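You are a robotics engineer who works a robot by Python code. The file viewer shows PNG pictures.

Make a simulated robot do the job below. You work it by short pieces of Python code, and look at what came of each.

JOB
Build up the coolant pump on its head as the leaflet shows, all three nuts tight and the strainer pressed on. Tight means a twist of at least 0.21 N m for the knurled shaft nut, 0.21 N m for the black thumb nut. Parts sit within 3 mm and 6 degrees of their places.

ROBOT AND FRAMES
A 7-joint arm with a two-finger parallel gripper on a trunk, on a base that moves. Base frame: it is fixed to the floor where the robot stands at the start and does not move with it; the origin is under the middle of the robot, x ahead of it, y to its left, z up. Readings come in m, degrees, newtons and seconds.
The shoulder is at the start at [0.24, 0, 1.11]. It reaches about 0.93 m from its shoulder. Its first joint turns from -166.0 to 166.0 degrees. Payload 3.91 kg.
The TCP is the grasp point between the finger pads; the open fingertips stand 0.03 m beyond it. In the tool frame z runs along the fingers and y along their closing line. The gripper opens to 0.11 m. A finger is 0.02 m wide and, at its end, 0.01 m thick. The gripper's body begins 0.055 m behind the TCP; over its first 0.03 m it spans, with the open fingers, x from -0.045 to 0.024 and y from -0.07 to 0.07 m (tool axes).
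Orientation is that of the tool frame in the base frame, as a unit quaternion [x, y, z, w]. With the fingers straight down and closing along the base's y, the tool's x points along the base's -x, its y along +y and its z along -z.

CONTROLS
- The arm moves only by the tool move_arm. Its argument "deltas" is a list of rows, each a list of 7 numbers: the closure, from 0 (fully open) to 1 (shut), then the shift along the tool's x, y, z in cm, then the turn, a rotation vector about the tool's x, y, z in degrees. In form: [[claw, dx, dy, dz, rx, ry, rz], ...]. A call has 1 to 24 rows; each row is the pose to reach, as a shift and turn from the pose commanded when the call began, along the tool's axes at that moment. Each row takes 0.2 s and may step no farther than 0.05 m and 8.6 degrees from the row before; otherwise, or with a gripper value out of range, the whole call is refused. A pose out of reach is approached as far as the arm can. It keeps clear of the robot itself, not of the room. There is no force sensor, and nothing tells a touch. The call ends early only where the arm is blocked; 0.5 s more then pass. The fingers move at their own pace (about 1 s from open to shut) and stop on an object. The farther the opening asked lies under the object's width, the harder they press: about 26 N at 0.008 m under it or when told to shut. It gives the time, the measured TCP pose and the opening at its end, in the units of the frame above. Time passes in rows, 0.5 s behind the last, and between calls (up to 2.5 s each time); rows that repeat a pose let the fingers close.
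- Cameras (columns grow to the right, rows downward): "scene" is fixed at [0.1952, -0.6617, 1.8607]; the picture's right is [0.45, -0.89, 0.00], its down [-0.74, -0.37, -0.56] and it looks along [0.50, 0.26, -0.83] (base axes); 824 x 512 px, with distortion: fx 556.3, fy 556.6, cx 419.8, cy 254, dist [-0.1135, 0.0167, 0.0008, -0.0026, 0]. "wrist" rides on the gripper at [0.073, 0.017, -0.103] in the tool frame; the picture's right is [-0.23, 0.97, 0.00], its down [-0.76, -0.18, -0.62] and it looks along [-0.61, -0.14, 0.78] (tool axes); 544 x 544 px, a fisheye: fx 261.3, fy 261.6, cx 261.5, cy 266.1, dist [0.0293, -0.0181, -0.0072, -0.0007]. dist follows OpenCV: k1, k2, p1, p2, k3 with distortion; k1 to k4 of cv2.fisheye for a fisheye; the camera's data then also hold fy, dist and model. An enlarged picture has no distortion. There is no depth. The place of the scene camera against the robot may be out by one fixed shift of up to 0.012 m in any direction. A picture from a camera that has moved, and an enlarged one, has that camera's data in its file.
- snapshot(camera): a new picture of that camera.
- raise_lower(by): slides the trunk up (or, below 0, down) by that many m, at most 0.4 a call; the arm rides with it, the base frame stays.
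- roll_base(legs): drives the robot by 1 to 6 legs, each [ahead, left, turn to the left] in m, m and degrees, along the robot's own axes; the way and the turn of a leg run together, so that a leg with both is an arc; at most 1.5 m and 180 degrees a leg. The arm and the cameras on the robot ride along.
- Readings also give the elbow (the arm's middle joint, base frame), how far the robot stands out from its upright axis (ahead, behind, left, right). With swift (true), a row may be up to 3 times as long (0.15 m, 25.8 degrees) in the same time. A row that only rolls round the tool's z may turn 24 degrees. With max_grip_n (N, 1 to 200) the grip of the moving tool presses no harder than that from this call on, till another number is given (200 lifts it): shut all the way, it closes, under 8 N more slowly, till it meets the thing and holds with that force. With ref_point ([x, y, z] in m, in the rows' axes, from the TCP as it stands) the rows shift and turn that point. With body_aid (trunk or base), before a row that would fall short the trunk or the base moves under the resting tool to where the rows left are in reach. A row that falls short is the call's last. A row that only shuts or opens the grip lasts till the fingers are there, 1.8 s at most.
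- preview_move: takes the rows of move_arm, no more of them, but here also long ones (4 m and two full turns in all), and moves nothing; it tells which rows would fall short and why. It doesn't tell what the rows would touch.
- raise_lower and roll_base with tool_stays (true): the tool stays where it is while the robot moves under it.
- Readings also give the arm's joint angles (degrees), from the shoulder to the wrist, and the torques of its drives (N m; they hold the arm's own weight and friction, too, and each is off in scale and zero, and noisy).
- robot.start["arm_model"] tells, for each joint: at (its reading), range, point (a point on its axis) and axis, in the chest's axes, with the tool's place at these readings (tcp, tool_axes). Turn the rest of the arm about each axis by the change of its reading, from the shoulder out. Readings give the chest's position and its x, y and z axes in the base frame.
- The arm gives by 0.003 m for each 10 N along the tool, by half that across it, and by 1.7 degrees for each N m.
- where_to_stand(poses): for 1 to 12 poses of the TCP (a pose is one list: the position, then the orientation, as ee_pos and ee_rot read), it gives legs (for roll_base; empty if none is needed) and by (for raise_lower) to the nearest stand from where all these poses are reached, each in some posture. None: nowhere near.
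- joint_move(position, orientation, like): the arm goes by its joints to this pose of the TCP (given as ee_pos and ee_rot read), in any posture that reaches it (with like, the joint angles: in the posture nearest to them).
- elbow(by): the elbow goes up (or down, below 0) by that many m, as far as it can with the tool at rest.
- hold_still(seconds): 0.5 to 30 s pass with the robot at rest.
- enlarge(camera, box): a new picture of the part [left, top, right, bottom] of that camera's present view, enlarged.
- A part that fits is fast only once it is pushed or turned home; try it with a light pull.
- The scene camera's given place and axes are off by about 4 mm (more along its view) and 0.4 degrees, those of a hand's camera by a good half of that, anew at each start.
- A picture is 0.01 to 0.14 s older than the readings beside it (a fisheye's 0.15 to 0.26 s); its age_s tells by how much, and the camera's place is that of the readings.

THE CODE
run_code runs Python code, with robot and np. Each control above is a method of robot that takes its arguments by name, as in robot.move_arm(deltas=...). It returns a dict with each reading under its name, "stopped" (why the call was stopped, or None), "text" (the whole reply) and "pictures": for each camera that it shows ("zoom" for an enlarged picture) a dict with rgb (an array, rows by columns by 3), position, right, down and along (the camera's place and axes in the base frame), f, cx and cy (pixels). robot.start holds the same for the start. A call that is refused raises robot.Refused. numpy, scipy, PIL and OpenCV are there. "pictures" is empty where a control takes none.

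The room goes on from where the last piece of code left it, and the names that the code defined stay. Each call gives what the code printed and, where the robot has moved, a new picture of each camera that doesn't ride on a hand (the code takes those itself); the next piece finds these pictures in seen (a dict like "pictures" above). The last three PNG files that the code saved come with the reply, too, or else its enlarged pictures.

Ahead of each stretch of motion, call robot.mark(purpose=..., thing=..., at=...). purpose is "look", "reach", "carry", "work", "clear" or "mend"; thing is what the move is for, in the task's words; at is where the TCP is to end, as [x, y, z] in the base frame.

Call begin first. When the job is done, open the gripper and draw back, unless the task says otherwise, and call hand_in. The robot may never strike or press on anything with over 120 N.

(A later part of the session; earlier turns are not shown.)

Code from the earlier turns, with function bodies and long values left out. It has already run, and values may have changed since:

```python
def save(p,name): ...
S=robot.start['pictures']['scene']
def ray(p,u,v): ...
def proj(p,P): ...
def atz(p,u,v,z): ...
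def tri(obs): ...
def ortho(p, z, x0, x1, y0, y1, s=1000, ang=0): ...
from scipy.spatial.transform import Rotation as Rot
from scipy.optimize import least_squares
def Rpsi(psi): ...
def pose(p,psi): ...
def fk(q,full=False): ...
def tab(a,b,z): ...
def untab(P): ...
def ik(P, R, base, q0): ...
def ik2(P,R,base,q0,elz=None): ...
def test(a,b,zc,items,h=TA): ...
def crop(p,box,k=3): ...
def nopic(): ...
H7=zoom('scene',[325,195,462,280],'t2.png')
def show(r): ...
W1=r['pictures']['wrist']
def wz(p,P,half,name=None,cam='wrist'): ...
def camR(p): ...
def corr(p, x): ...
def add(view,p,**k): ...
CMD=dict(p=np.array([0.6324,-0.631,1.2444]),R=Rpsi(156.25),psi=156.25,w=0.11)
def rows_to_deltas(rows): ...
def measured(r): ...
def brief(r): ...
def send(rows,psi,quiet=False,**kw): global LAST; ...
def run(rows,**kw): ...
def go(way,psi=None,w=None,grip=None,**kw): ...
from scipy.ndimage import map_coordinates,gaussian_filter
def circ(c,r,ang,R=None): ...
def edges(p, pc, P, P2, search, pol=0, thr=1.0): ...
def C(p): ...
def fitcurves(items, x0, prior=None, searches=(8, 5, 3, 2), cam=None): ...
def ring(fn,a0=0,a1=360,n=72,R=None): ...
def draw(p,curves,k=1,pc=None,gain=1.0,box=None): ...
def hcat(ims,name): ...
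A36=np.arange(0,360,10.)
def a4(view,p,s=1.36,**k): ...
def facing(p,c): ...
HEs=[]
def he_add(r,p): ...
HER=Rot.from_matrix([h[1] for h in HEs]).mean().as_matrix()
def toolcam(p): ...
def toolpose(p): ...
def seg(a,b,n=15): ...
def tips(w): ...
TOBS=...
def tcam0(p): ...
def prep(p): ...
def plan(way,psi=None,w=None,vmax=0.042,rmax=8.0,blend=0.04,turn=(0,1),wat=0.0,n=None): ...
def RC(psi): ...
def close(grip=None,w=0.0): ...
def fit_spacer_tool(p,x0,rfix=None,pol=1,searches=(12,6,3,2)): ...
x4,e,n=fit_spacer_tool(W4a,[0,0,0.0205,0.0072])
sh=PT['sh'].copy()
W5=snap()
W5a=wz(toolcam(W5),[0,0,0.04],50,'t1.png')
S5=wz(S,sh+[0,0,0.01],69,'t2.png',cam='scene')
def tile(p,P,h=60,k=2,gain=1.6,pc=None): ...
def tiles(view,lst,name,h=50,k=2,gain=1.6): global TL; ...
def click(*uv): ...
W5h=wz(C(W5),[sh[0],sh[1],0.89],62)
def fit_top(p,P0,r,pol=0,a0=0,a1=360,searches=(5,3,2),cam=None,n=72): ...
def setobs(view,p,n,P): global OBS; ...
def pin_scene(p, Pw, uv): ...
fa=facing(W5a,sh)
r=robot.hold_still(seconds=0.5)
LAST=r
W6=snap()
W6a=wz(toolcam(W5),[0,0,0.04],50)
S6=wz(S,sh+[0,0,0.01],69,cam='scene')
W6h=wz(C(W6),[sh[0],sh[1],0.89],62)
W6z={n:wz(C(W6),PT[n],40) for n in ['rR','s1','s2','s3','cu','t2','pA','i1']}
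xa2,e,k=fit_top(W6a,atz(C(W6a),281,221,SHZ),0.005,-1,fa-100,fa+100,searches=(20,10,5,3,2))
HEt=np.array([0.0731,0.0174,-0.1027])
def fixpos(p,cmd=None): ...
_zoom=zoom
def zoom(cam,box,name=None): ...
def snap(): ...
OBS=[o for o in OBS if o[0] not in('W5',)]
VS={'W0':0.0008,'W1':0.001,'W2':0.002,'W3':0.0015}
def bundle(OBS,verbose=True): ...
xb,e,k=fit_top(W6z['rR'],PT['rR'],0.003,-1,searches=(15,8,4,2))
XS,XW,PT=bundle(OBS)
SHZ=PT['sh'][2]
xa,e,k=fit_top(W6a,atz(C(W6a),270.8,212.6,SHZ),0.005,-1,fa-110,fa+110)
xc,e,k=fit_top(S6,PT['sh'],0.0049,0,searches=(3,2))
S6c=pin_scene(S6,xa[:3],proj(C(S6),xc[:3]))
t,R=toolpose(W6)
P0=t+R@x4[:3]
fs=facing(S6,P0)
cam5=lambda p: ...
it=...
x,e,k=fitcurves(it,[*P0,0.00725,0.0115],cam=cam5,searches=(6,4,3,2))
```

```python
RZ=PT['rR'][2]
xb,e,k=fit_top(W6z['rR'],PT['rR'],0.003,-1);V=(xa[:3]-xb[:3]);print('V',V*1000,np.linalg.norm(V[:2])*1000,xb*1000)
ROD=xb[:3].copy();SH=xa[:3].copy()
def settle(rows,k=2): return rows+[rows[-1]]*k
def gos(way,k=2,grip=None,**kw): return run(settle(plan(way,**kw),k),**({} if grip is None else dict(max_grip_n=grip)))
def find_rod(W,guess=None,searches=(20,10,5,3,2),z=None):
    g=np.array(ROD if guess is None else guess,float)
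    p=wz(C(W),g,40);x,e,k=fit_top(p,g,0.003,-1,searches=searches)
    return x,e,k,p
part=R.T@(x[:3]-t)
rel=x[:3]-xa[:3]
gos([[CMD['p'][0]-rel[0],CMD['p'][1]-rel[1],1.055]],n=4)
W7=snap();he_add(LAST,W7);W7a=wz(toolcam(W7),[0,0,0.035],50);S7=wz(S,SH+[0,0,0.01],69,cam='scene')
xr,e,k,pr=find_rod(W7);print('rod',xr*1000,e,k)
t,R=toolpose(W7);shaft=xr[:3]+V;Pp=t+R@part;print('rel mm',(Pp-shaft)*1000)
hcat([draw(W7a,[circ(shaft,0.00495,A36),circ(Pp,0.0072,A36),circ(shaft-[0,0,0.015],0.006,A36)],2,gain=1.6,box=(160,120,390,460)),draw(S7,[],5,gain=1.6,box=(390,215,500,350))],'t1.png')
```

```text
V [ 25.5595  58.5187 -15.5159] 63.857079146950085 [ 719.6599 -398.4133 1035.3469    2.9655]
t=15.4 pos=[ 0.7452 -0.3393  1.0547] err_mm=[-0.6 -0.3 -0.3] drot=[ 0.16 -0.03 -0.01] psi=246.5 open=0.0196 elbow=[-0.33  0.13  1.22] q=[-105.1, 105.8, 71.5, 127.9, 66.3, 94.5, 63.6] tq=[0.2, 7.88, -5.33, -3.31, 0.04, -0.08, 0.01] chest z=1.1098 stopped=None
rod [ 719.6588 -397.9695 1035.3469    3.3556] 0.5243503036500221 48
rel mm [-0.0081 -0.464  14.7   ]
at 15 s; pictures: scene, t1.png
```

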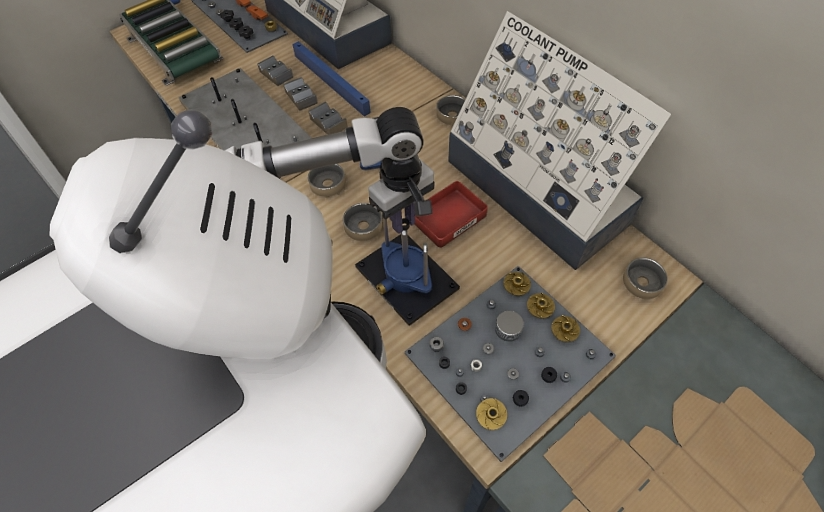

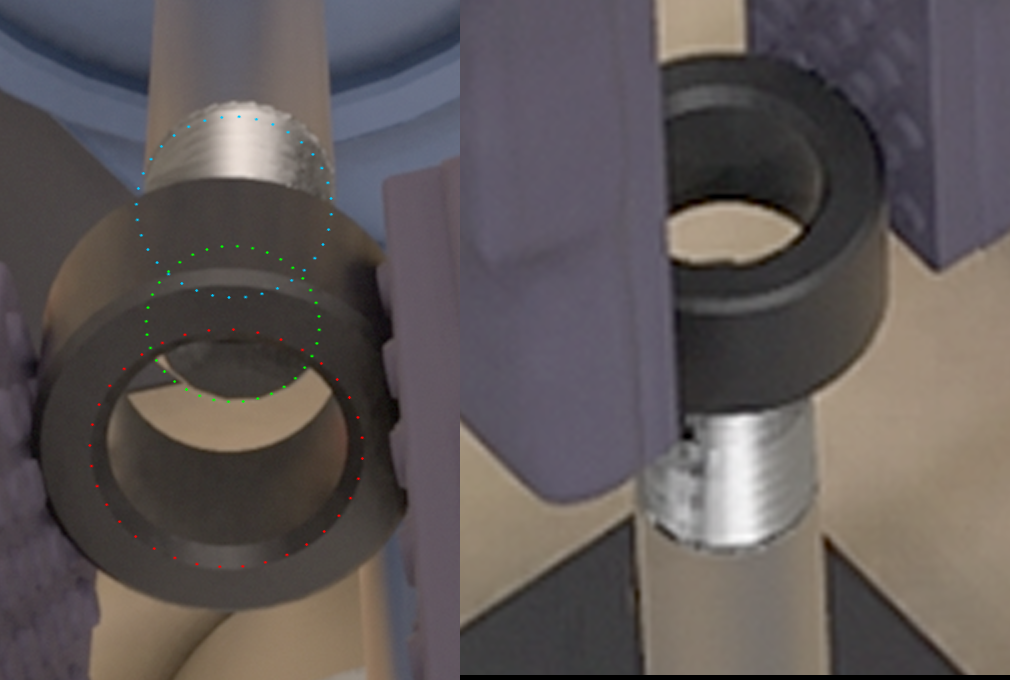

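```python
def find_rod(W,guess=None,searches=(16,8,4,2)):
    g=np.array(ROD if guess is None else guess,float)
    p=wz(C(W),g,40)
    # coarse search for the light top face, then the fine fit
    best=None;G=prep(p);G=(G[0]+G[1]+G[2])/3;pc=C(p)
    a=proj(pc,circ(g,0.0026,A36));b=proj(pc,circ(g,0.0034,A36));c0=proj(pc,g)
    du,dv=np.meshgrid(np.arange(-60,61,2.),np.arange(-60,61,2.));
    def smp(q): return map_coordinates(G,[q[:,1][:,None,None]+dv,q[:,0][:,None,None]+du],order=1,mode='nearest')
    D=smp(a)-smp(b);sc=np.mean(np.clip(D,-15,15),0);i=np.unravel_index(sc.argmax(),sc.shape)
    g2=atz(pc,c0[0]+du[i],c0[1]+dv[i],g[2])
    x,e,k=fit_top(p,g2,0.00297,-1,searches=(4,3,2));return x,e,k,p
xr,e,k,pr=find_rod(W7);print('rod',xr*1000,e,k);shaft=xr[:3]+V;rel=Pp-shaft;print('rel',rel*1000)
O=np.array([SH[0],SH[1],0]);TA=np.degrees(np.arctan2(V[1],V[0]))-90;print(TA)
ea=np.array([np.cos(np.radians(TA)),np.sin(np.radians(TA)),0]);eb=np.array([-ea[1],ea[0],0])
if e<0.3 and np.abs(rel[:2]).max()<0.0008:
    px,py=CMD['p'][:2]-rel[:2]
    rows=[(np.array([px,py,z]),RC(CMD['psi']),0.0,CMD['psi']) for z in [1.053,1.049,1.044,1.036,1.022,1.004,0.987,0.976,0.972]]
    run(settle(rows,1))
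    W8=snap();hcat([draw(W8,[],gain=1.5,box=(130,60,400,330),k=2)],'t1.png')
Sc=C(S)
for n,(u,v) in dict(boxFL=(449,166),boxFR=(576,268),boxBR=(637,221),tabBR=(702,283),tabBL=(454,90),tabFR=(487,487),tabFL=(252,203)).items(): print(n,untab(atz(Sc,u,v,0.841)))
def atb(p,u,v,b):
    d=ray(p,u,v);o=p['position'];return o+d*((b-(o-O)@eb)/(d@eb))
for n,(u,v),b in [('TR',(671,114),-0.21),('BR',(587,242),-0.21),('TL',(508,10),0.195),('BL',(451,133),0.195)]: print(n,untab(atb(Sc,u,v,b)))
print(untab(PT['bC']))
```

```text
rod [ 719.3579 -397.6431 1035.3469    2.9557] 0.1606017209089156 72
rel [ 0.2929 -0.7904 14.7   ]
-23.594468736852676
t=17.5 pos=[ 0.7448 -0.3389  0.9714] err_mm=[-0.7 -0.7 -0.6] drot=[ 0.03  0.16 -0.01] psi=246.5 open=0.0196 elbow=[-0.33  0.14  1.18] q=[-104.8, 101.1, 83.1, 132.2, 77.1, 87.7, 62.0] tq=[-0.76, 8.56, -5.43, -2.51, 0.94, -0.14, -0.08] chest z=1.1098 stopped=None
boxFL [0.2852 0.189  0.841 ]
boxFR [ 0.3024 -0.2196  0.841 ]
boxBR [ 0.5156 -0.2247  0.841 ]
tabBR [ 0.4928 -0.4285  0.841 ]
tabBL [0.4894 0.4019 0.841 ]
tabFR [-0.1618 -0.4314  0.841 ]
tabFL [-0.1574  0.4013  0.841 ]
TR [ 0.467  -0.21    1.1884]
BR [ 0.3263 -0.21    0.908 ]
TL [0.4405 0.195  1.2102]
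BL [0.2923 0.195  0.9445]
[ 0.3922 -0.3387  0.8417]
at 18 s; pictures: scene, t1.png
```

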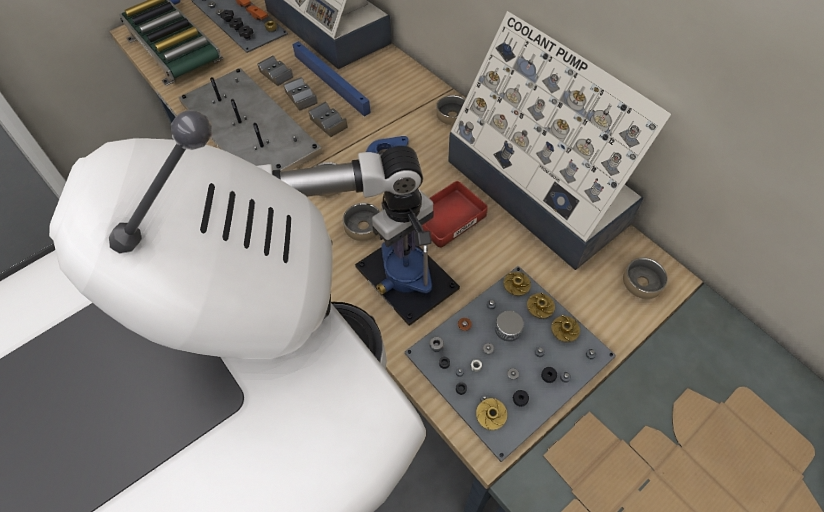

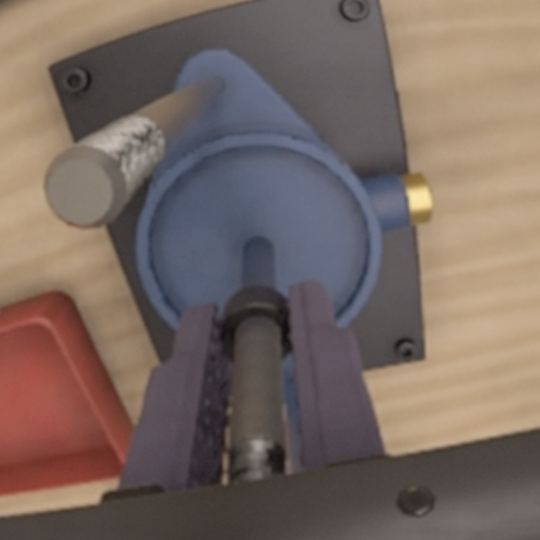

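```python
robot.mark(purpose='clear',thing='first black spacer',at=[CMD['p'][0],CMD['p'][1],1.085])
send([(CMD['p'],CMD['R'],0.03)],CMD['psi'])
bC=PT['bC'].copy()
robot.mark(purpose='reach',thing='first stage bowl',at=[bC[0],bC[1],0.885])
p0=CMD['p']
rows=settle(plan([[p0[0],p0[1],1.10],tab(0.2,-0.31,1.06),[bC[0],bC[1],0.92]],w=0.11,blend=[0.03,0.1],wat=0.3,vmax=0.048))
print(len(rows),robot.preview_move(deltas=rows_to_deltas([x[:3] for x in rows[-24:]]))['text'])
run(rows)
W9=snap();he_add(LAST,W9);W9a=wz(C(W9),bC+[0,0,0.02],105);hcat([draw(W9a,[],gain=1.3)],'t1.png')
S9=wz(S,[SH[0],SH[1],0.93],69,'t2.png',cam='scene')
```

```text
t=18.3 pos=[ 0.7461 -0.3386  0.97  ] err_mm=[ 0.6 -0.4 -2. ] drot=[ 0.03  0.16 -0.01] psi=246.5 open=0.0305 elbow=[-0.33  0.14  1.18] q=[-104.9, 101.1, 83.1, 132.2, 77.2, 87.7, 62.2] tq=[0.62, 8.83, -5.54, -1.39, 0.05, -0.04, -0.04] chest z=1.1098 stopped=None
22 every row is in reach
t=23.0 pos=[ 0.9692 -0.808   0.9198] err_mm=[ 0.2 -0.8 -0.2] drot=[-0.03 -0.16 -0.07] psi=246.5 open=0.1098 elbow=[ 0.08 -0.16  1.14] q=[-14.2, 95.0, 98.0, 50.4, 81.1, 87.0, 54.3] tq=[-0.39, 15.95, -4.75, -0.96, 0.01, -0.14, -0.02] chest z=1.1113 stopped=None
at 23 s; pictures: scene, t1.png, t2.png
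```

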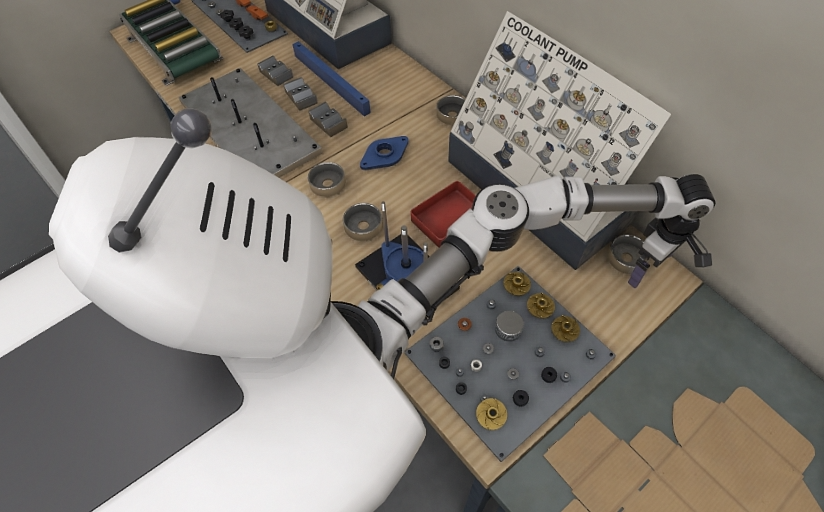

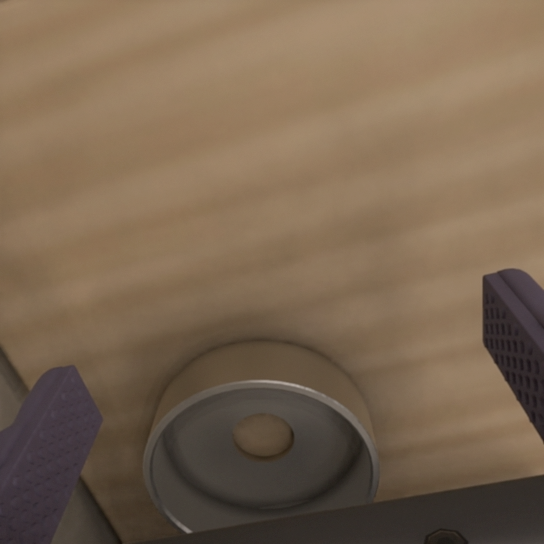

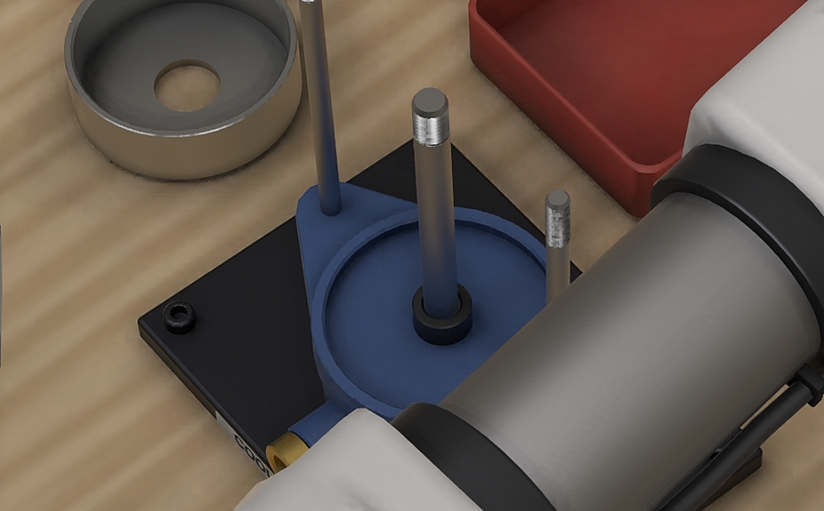

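```python
S9b=zoom('scene',[560,150,760,300],'t1.png')
hcat([draw(W9,[],k=2,gain=1.2,box=(0,100,544,400))],'t2.png')
P0=atz(C(W9a),262,462,0.872);print(P0,untab(P0))
def bowl_items(p,c,arc=125):
    fa=facing(p,c)
    return [(p,ring(lambda x:(x[:3],x[3]),fa-arc,fa+arc),0),(p,ring(lambda x:([x[0],x[1],x[4]],x[5])),0)]
# shape from the scene picture of bowl A
cA=np.array([*PT['bA'][:2],0.872]);fs=facing(H7,cA)
it=[(H7,ring(lambda x:(x[:3],x[3]),fs+100,fs+260),0),(H7,ring(lambda x:(x[:3],x[4]),fs-70,fs+70),-0),(H7,ring(lambda x:([x[0],x[1],x[5]],x[6]),fs-80,fs+80),0),(H7,ring(lambda x:([x[0],x[1],0.841],x[6]),fs+110,fs+250),0)]
x0=[*atz(C(H7),227,141,0.872),0.044,0.042,0.844,0.012]
xA,e,k=fitcurves(it,x0,searches=(6,4,2),prior=[1,1,1,1,1,0.002,1]);print(xA*1000,e,k)
hcat([draw(H7,[i[1](xA)[0] for i in it]+[circ([xA[0],xA[1],0.841],0.04,A36)],3,box=(90,30,370,290))],'t3.png')
```

```text
[ 1.0052 -0.7673  0.872 ] [ 0.4093 -0.2876  0.872 ]
[ 822.3825 -185.5451  867.2291   45.5782   39.9228  845.6056   12.9119] 0.20235523100736072 282
at 23 s; pictures: t1.png, t2.png, t3.png
```

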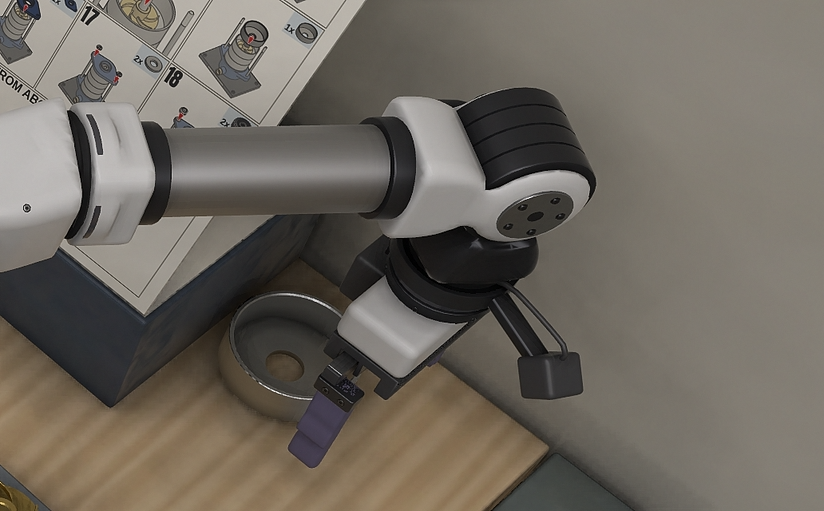

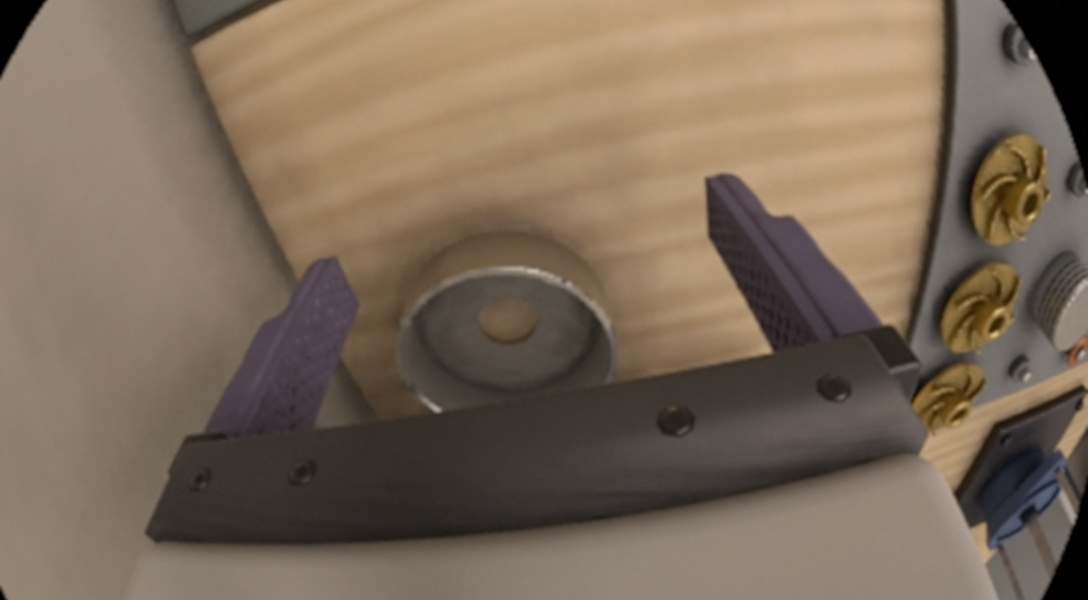

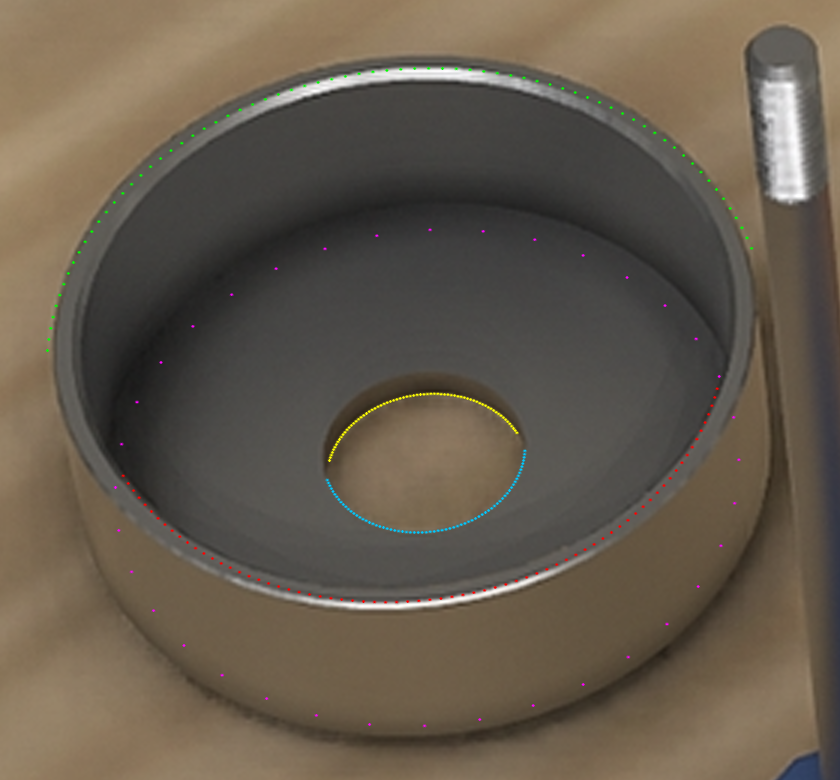

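```python
LF=dict(S);LF.update(f=1072.2,fy=1072.2,cx=115.8,cy=518.7,dist=None,model=None)
for n,a,b in [('BR',(440,493),(505,401)),('BL',(176,283),(743,353)),('TL',(290,38),(790,532))]:
    X,e=tri([(C(LF),*a),(C(W1),b[0]/1.5,b[1]/1.5)]);print(n,untab(X),e)
# rectangle fit from the scene rays alone, scaled at BR
rays=[ray(C(LF),*u) for u in [(290,38),(618,239),(440,493),(176,283)]]
A=np.stack([rays[0],-rays[1],-rays[3]],1);d=np.linalg.solve(A,-rays[2]);X,e=tri([(C(LF),440,493),(C(W1),505/1.5,401/1.5)]);sc=np.linalg.norm(X-C(LF)['position'])
for n,r_,dd in zip(['TL','TR','BR','BL'],rays,[d[0],d[1],1,d[2]]): print(n,untab(C(LF)['position']+r_*dd*sc))
it=[(H7,ring(lambda x:(x[:3],x[3]),fs+80,fs+280),1),(H7,ring(lambda x:([x[0],x[1],x[4]],x[5]),fs-80,fs+80),-1),(H7,ring(lambda x:([x[0],x[1],0.841],x[5]),fs+110,fs+250),-1),(H7,ring(lambda x:(x[:3],x[6]),fs-70,fs+70),1)]
xA,e,k=fitcurves(it,[0.8225,-0.1855,0.8725,0.0442,0.8456,0.0129,0.0405],searches=(3,2));print(xA*1000,e,k)
fa=facing(W9a,P0);fs9=facing(S9b,P0)
it9=[(W9a,ring(lambda x:(x[:3],x[3]),fa-120,fa+120),-1),(W9a,ring(lambda x:([x[0],x[1],x[4]],x[5]),fa-80,fa+80),-1),(W9a,ring(lambda x:([x[0],x[1],0.841],x[5]),fa+110,fa+250),-1)]
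x9,e,k=fitcurves(it9,[*P0,0.044,0.845,0.013],searches=(8,5,3,2));print(x9*1000,e,k)
hcat([draw(H7,[i[1](xA)[0] for i in it],2,box=(90,30,370,290)),draw(W9a,[i[1](x9)[0] for i in it9],2,box=(130,320,400,544))],'t1.png')
hcat([draw(S9b,[circ(x9[:3],x9[3],A36)],2,box=(200,270,400,440))],'t2.png')
```

```text
BR [ 0.3071 -0.2157  0.9324] [np.float64(0.001639720734654029), np.float64(0.0016397207346541662)]
BL [0.2784 0.1824 0.9629] [np.float64(0.001099298918796425), np.float64(0.0010992989187966972)]
TL [0.439  0.1992 1.2056] [np.float64(0.0033385978896677544), np.float64(0.003338597889667894)]
TL [0.4481 0.2028 1.2008]
TR [ 0.4593 -0.2128  1.1949]
BR [ 0.3081 -0.2147  0.9334]
BL [0.2969 0.2009 0.9392]
[ 822.5684 -185.3951  871.0619   44.3556  845.0088   12.7121   41.338 ] 0.12095950932459806 268
[1008.2771 -765.1133  865.2483   43.8553  846.0613   13.6353] 0.3871845681716326 82
at 23 s; pictures: t1.png, t2.png
```

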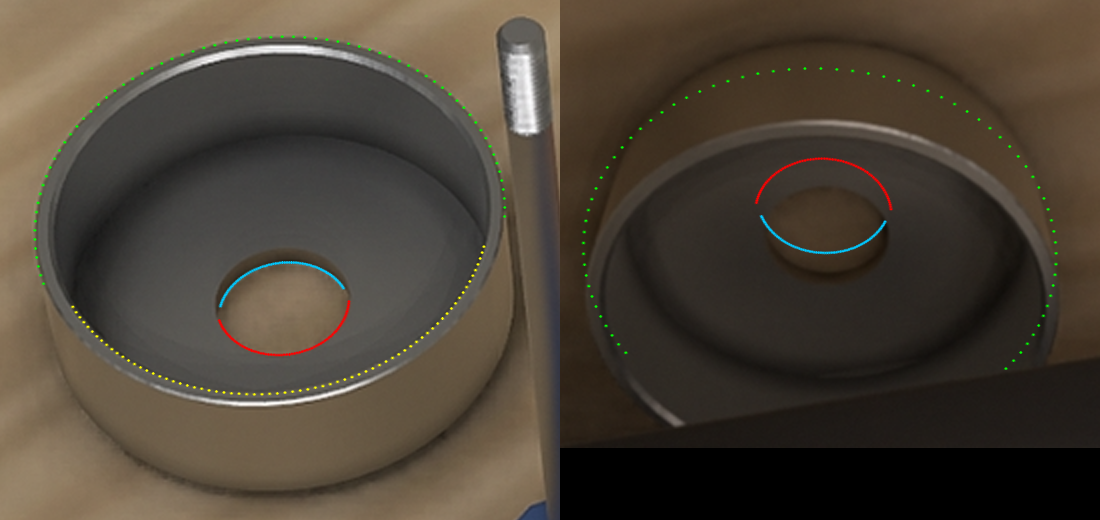

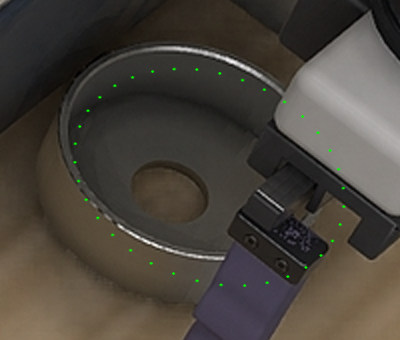

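```python
def coarse(items,x0,span=0.008,step=0.0004,cam=None,idx=(0,1)):
    x0=np.array(x0,float);g=np.arange(-span,span+1e-9,step);DX,DY=np.meshgrid(g,g);sc=np.zeros_like(DX)
    for p,fn,pol in items:
        pc=(cam or C)(p);G=prep(p);G=gaussian_filter((G[0]+G[1]+G[2])/3,0.8)
        P,P2=fn(x0);uv=proj(pc,P);n=proj(pc,P2)-uv;n/=np.linalg.norm(n,axis=1)[:,None]
        J=[]
        for i in idx:
            x=x0.copy();x[i]+=1e-3;J.append((proj(pc,fn(x)[0])-uv)/1e-3)
        Q=uv[:,None,None]+DX[None,...,None]*J[0][:,None,None]+DY[None,...,None]*J[1][:,None,None]
        f=lambda s:map_coordinates(G,[Q[...,1]+s*n[:,1,None,None],Q[...,0]+s*n[:,0,None,None]],order=1,mode='nearest')
        D=f(1.5)-f(-1.5);D=np.abs(D) if pol==0 else pol*D
        sc+=np.clip(D,-8,8).sum(0)
    i=np.unravel_index(sc.argmax(),sc.shape);x=x0.copy();x[idx[0]]+=DX[i];x[idx[1]]+=DY[i];return x
BR_,BI_,BH_,BF_,Bh_=0.0441,0.0412,0.030,0.004,0.0127
def bowl_items(p,c,arc=115,far=False):
    fa=facing(p,c)
    # x = centre of the rim
    it=[(p,ring(lambda x:(x[:3]-[0,0,BH_-BF_],Bh_),fa-80,fa+80,40),-1),(p,ring(lambda x:(x[:3]-[0,0,BH_],Bh_),fa+110,fa+250,40),-1),(p,ring(lambda x:(x[:3],BR_),fa-arc,fa+arc),0),(p,ring(lambda x:(x[:3]-[0,0,0.0004],BI_),fa-70,fa+70),1)]
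    return it
P0=atz(C(W9a),263,437,0.843);P0[2]=0.871
it9=bowl_items(W9a,P0);x9=coarse(it9,P0);x9,e,k=fitcurves(it9,x9,searches=(3,2),prior=[1,1,1e-6]);print(x9*1000,e,k,untab(x9))
x9f,e,k=fitcurves(it9,x9,searches=(3,2));print('free z',x9f*1000,e,k)
its=bowl_items(S9b,P0,60);xs9=coarse(its,x9);xs9,e,k=fitcurves(its,xs9,searches=(3,2),prior=[1,1,1e-6]);print('scene',xs9*1000,e,k)
hcat([draw(W9a,[i[1](x9)[0] for i in it9],2,box=(130,320,400,544),gain=1.5),draw(S9b,[i[1](xs9)[0] for i in its],2,box=(200,270,400,440),gain=1.5)],'t1.png')
```

```text
[1011.6686 -759.4856  871.    ] 0.45726372790508163 184 [ 0.4121 -0.2779  0.871 ]
free z [1012.1126 -759.0362  869.8827] 0.3685748621645536 182
scene [1011.3553 -757.5228  871.    ] 0.5506316134739235 183
at 23 s; pictures: t1.png
```

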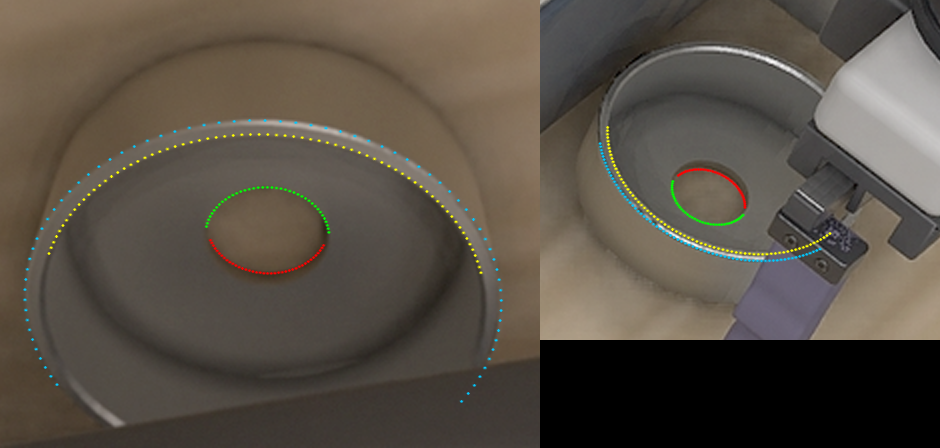

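```python
CMD['lean']=0.0
def RC(psi,lean=None): return Rpsi(psi)@Rot.from_euler('y',CMD['lean'] if lean is None else lean,degrees=True).as_matrix()
_plan=plan
def plan(way,lean=None,lspan=(0,1),**kw):
    rows=_plan(way,**kw);l0=CMD['lean'];l1=l0 if lean is None else lean;N=len(rows);out=[]
    for i,(p,R,w,ps) in enumerate(rows):
        t=np.clip(((i+1)/N-lspan[0])/(lspan[1]-lspan[0]),0,1);l=l0+(l1-l0)*t*t*(3-2*t)
        out.append((p,RC(ps,l),w,ps,l))
    return out
def run(rows,**kw):
    k=int(np.ceil(len(rows)/24));m=int(np.ceil(len(rows)/k))
    for i in range(0,len(rows),m):
        part=rows[i:i+m]
        if len(part[-1])>4: CMD['lean']=part[-1][4]
        r=send([x[:3] for x in part],part[-1][3],quiet=i+m<len(rows),**kw)
    return r
bC=x9.copy();G=bC+[0,0,0.022];Rg=RC(246.5,-12);T=G-Rg[:,2]*0.02
robot.mark(purpose='reach',thing='first stage bowl',at=[float(v) for v in T-[0,0,0.022]])
rows=settle(plan([T],lean=-12,lspan=(0,0.8),n=6));print(robot.preview_move(deltas=rows_to_deltas([x[:3] for x in rows]))['text'])
run(rows)
W10=snap();W10a=wz(C(W10),bC-[0,0,0.01],105)
it=bowl_items(W10a,bC);x10=coarse(it,bC);x10,e,k=fitcurves(it,x10,searches=(3,2),prior=[1,1,1e-6]);print(x10*1000,e,k)
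x10f,e,k=fitcurves(it,x10,searches=(3,2));print('free z',x10f*1000,e,k)
hcat([draw(W10a,[i[1](x10)[0] for i in it],gain=1.5)],'t1.png');zoom('scene',[560,150,760,300],'t2.png');
```

```text
every row is in reach
t=24.6 pos=[ 1.0119 -0.7623  0.9117] err_mm=[ 1.9  1.  -0.9] drot=[-0.12  0.12 -0.04] psi=246.5 open=0.1098 elbow=[ 0.08 -0.18  1.14] q=[-10.3, 95.2, 104.1, 40.1, 86.2, 90.9, 61.0] tq=[-0.32, 16.27, -3.93, -1.57, 0.25, 0.07, -0.02] chest z=1.1113 stopped=None
[1010.9504 -759.1039  871.    ] 0.330162521163847 176
free z [1011.1835 -758.8604  870.1703] 0.30164325472331216 180
at 25 s; pictures: scene, t1.png, t2.png
```

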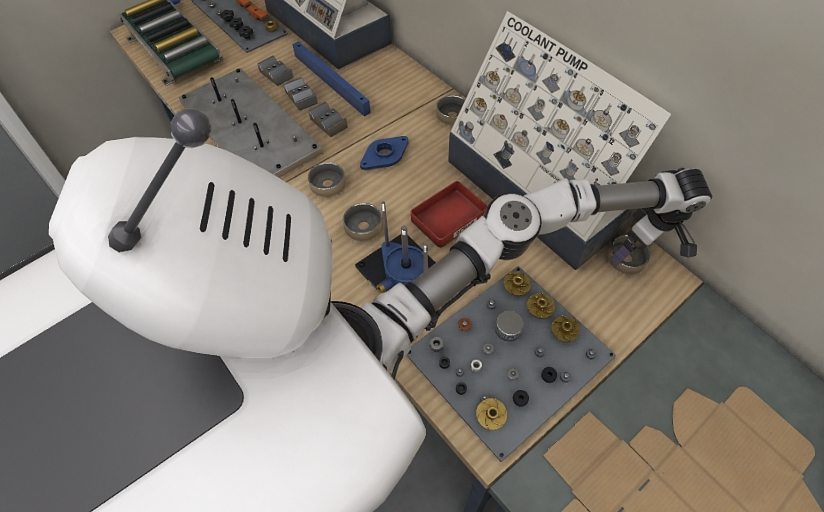

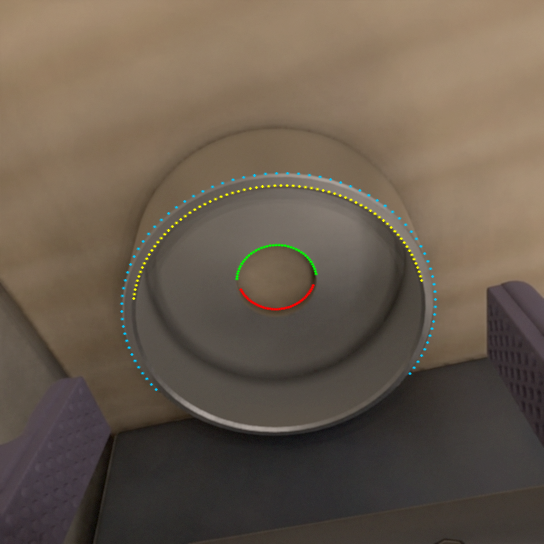

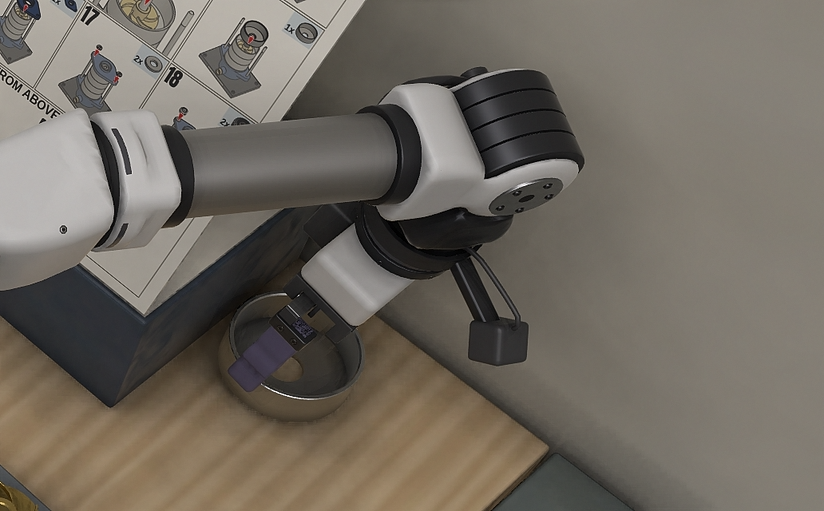

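```python
bC=(x10+x10f)/2;T=bC-Rg[:,2]*0.02-[0,0,0.001]
rows=plan([T],n=3);rows.append((T,rows[-1][1],0.0,246.5,-12))
run(rows,max_grip_n=26)
W11=snap();he_add(LAST,W11);W11a=wz(C(W11),bC-[0,0,0.01],115)
it=bowl_items(W11a,bC,70);x11=coarse(it,bC,0.004);x11,e,k=fitcurves(it,x11,searches=(3,2),prior=[1,1,1e-6]);print(x11*1000,e,k)
t,R=toolpose(W11);print('in tool',R.T@(x11-t)*1000, R.T@[0,0,-1])
hcat([draw(W11a,[i[1](x11)[0] for i in it],gain=1.5)],'t1.png')
```

```text
t=26.7 pos=[ 1.0094 -0.7621  0.8904] err_mm=[-0.   0.7  1.3] drot=[-0.05  0.02 -0.05] psi=246.5 open=0.0884 elbow=[ 0.08 -0.18  1.12] q=[-10.5, 93.6, 104.7, 40.9, 86.8, 89.2, 60.1] tq=[0.21, 16.02, -4.24, -2.12, 0.18, 0.31, 0.05] chest z=1.1113 stopped=None
[1011.29   -760.8018  870.5852] 0.8357358756302488 121
in tool [ 1.3086 -0.9616 18.6938] [ 0.2065 -0.0019  0.9784]
at 27 s; pictures: scene, t1.png
```

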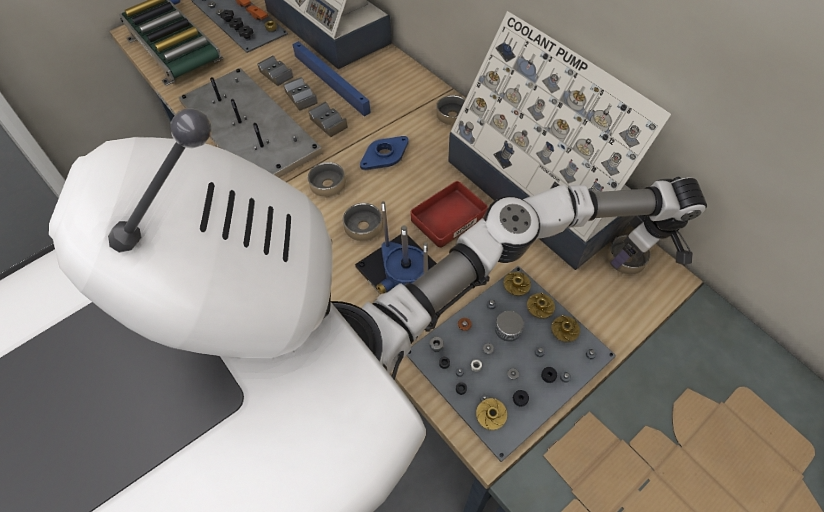

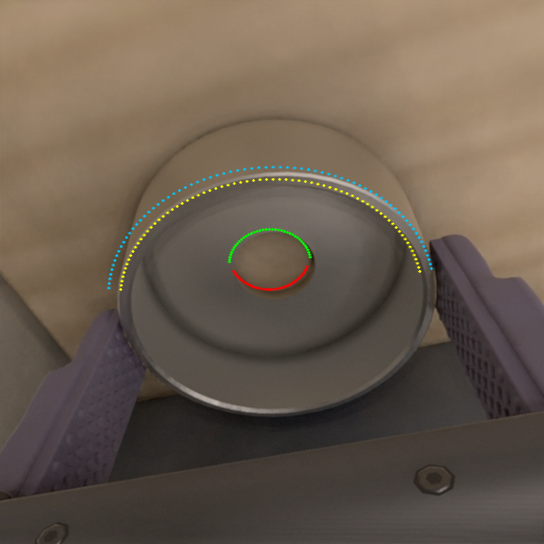

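```python
off=-Rg[:,2]*0.02
robot.mark(purpose='carry',thing='first stage bowl',at=[float(v) for v in np.array([SH[0],SH[1],0.951])+off])
gos([tab(0.405,-0.295,0.93)+off,tab(0.2,-0.29,1.07)+off,tab(0,0,1.085)+off,tab(0,0,1.06)+off],blend=[0.03,0.1,0.02],vmax=0.045)
W12=snap();he_add(LAST,W12);Gc=CMD['p']-off
W12a=wz(C(W12),Gc-[0,0,0.01],115);W12b=wz(C(W12),Gc-[0,0,0.028],45);S12=wz(S,Gc-[0,0,0.03],69,cam='scene')
hcat([draw(W12a,[],gain=1.4),draw(W12b,[],gain=1.4)],'t1.png');save(S12,'t2.png')
xr,e,k,pr=find_rod(W12);print('rod',xr*1000,e,k,(xr[:3]-ROD)*1000)
```

```text
t=31.2 pos=[ 0.7444 -0.344   1.0795] err_mm=[ 0.8 -0.3 -0.1] drot=[-0.12  0.12 -0.04] psi=246.5 open=0.0884 elbow=[-0.31  0.13  1.23] q=[-101.3, 106.9, 66.7, 130.6, 72.0, 102.4, 57.2] tq=[0.52, 8.55, -5.79, -3.81, 0.34, 0.36, 0.0] chest z=1.1097 stopped=None
rod [ 719.3593 -398.9964 1035.3469    2.9681] 0.11715793761787338 72 [-0.3006 -0.5832 -0.    ]
at 31 s; pictures: scene, t1.png, t2.png
```

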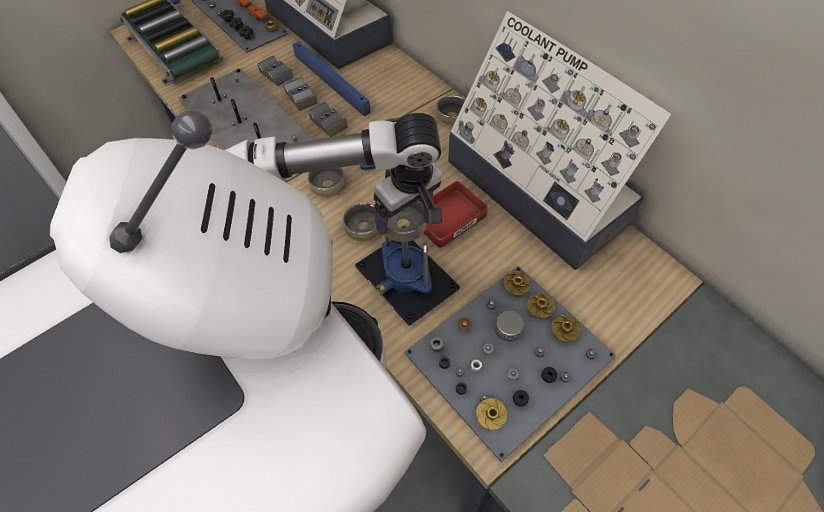

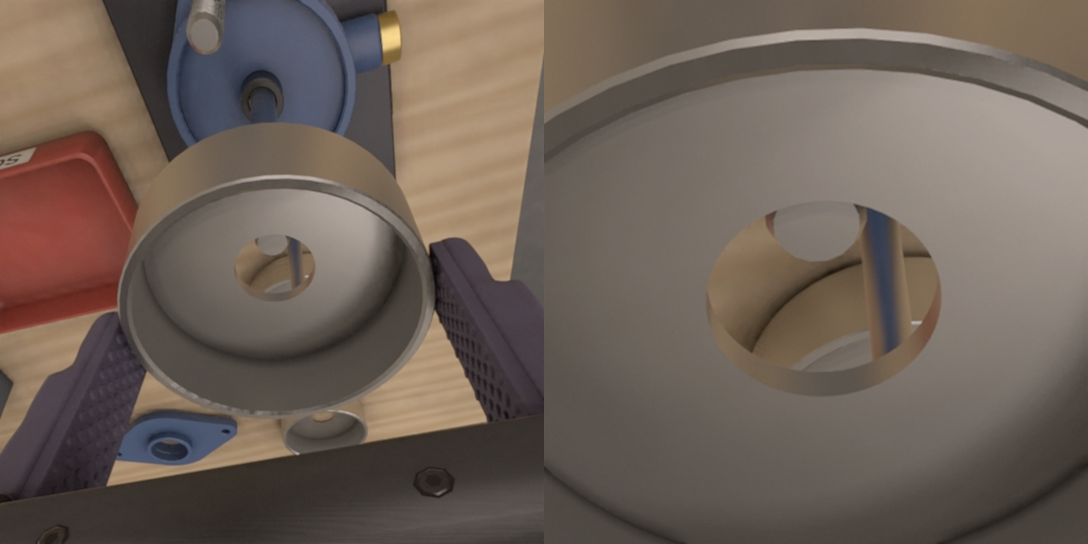

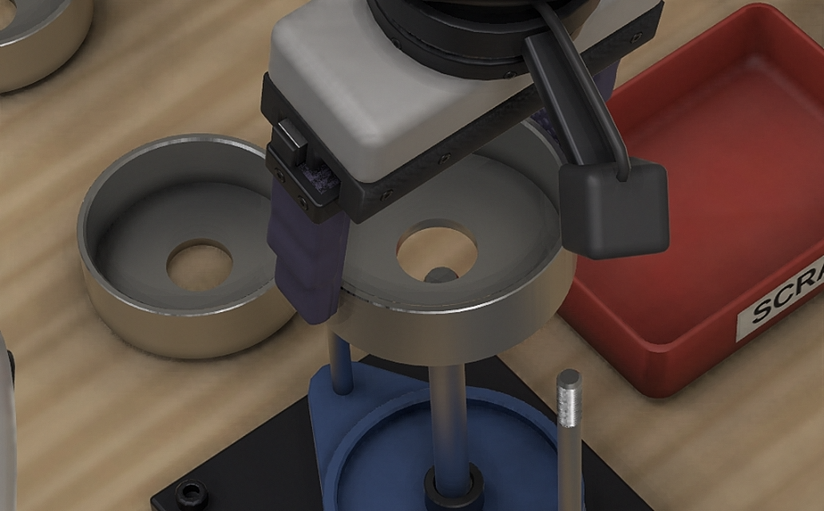

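```python
t,R=toolpose(W12);shaft=xr[:3]+V
fa=facing(W12b,Gc)
xs_,e,k=fit_top(W12b,atz(C(W12b),273,222,SHZ),0.00495,0,fa+100,fa+260,searches=(5,3,2));print('shaft direct',xs_*1000,e,k,(xs_[:3]-shaft)*1000)
zf=Gc[2]-0.026
xh,e,k=fit_top(W12b,atz(C(W12b),280,298,zf),0.0127,0,searches=(6,3,2));print('hole',xh*1000,e,k)
xsr,e,k=fit_top(S12,PT['rR'],0.0029,0,searches=(3,2));S12c=pin_scene(S12,xr[:3],proj(C(S12),xsr[:3]));print(S12c['position']-C(S12)['position'])
cam12=lambda p:S12c if p is S12 else C(p)
it=[(W12b,ring(lambda x:(x[:3],x[3])),0),(S12,ring(lambda x:(x[:3],x[3])),0)]
xh2,e,k=fitcurves(it,xh,cam=cam12,searches=(5,3,2));print('hole both',xh2*1000,e,k,'rel',(xh2[:3]-shaft)*1000)
# rim
it=[(W12a,ring(lambda x:(x[:3],x[3]),fa-60,fa+60),0),(W12a,ring(lambda x:(x[:3],x[3]),fa+130,fa+230),0)]
xrim,e,k=fitcurves(it,[xh2[0],xh2[1],xh2[2]+0.026,0.0445],searches=(3,2),prior=[1,1,1e-6,1]);print('rim',xrim*1000,e,k)
hcat([draw(W12a,[i[1](xrim)[0] for i in it],2,gain=1.4,box=(110,160,440,430)),draw(S12,[circ(xh2[:3],xh2[3],A36),circ(xrim[:3],xrim[3],A36)],2,pc=S12c,box=(320,110,600,380))],'t1.png')
```

```text
shaft direct [ 744.8598 -340.1625 1019.8309    4.9789] 0.18515989197822558 67 [-0.0589  0.3152  0.    ]
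hole [ 745.0811 -339.4463 1034.       12.8468] 0.10023147295452321 72
[ 0.     -0.0005 -0.0001]
hole both [ 745.5486 -338.753  1032.8721   12.954 ] 0.1337702561106913 144 rel [ 0.6298  1.7247 13.0411]
rim [ 745.4846 -338.821  1058.8721   44.3377] 0.26024792192045376 137
at 31 s; pictures: t1.png
```

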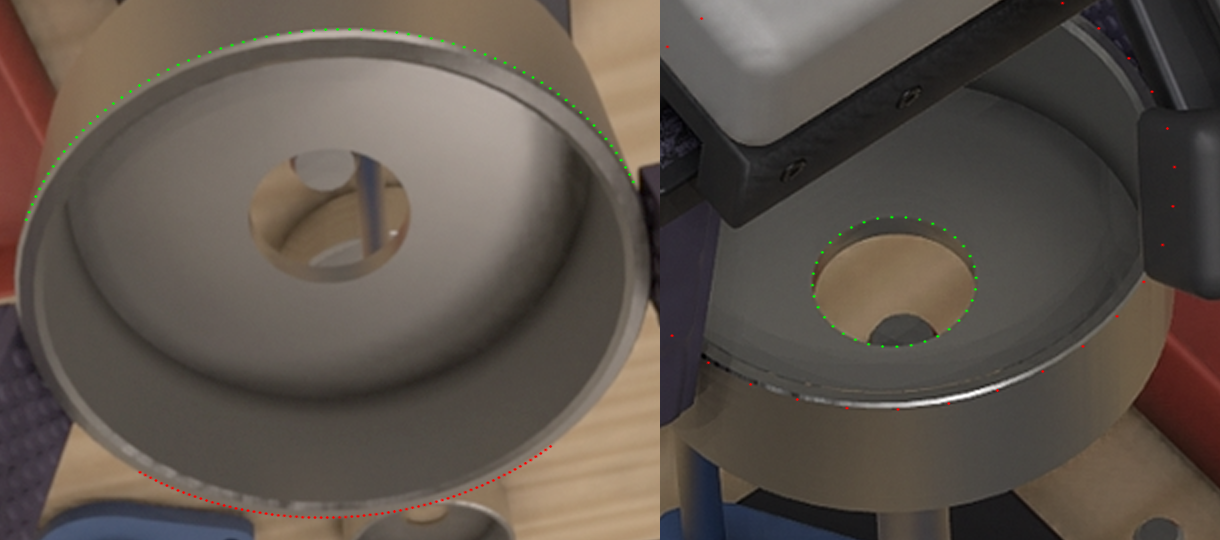

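```python
hole_t=R.T@(xh2[:3]-t)
p=CMD['p']-[0.0007,0.0016,0]
gos([[p[0],p[1],1.07],[p[0],p[1],0.9706]],vmax=0.025,blend=0.005)
W13=snap();t,R=toolpose(W13);hp=t+R@hole_t
W13b=wz(C(W13),hp,50);W13a=wz(C(W13),hp+[0,0,0.015],125);S13=wz(S,hp-[0,0,0.0],69,cam='scene')
xr13,e,k,pr=find_rod(W13);print('rod',xr13*1000,e,k,(xr13[:3]-ROD)*1000,'rel',(hp-(xr13[:3]+V))*1000)
sx=xr13[:3]+V
hcat([draw(W13a,[],gain=1.4),draw(W13b,[circ(hp,0.013,A36),np.r_[circ([sx[0],sx[1],hp[2]],0.006,A36)]],gain=1.4)],'t1.png');save(S13,'t2.png')
```

```text
t=33.1 pos=[ 0.7416 -0.3473  0.9709] err_mm=[-1.3 -2.   0.3] drot=[-0.12  0.12 -0.04] psi=246.5 open=0.0884 elbow=[-0.31  0.14  1.18] q=[-100.3, 100.6, 82.4, 137.5, 86.6, 94.7, 52.5] tq=[0.32, 8.34, -5.83, -2.14, 0.44, 0.26, 0.0] chest z=1.1097 stopped=None
rod [ 718.4379 -398.1092 1035.3469    2.8099] 0.26971484668812007 30 [-1.2219  0.3041  0.    ] rel [  0.8925  -0.7348 -95.9171]
at 33 s; pictures: scene, t1.png, t2.png
```

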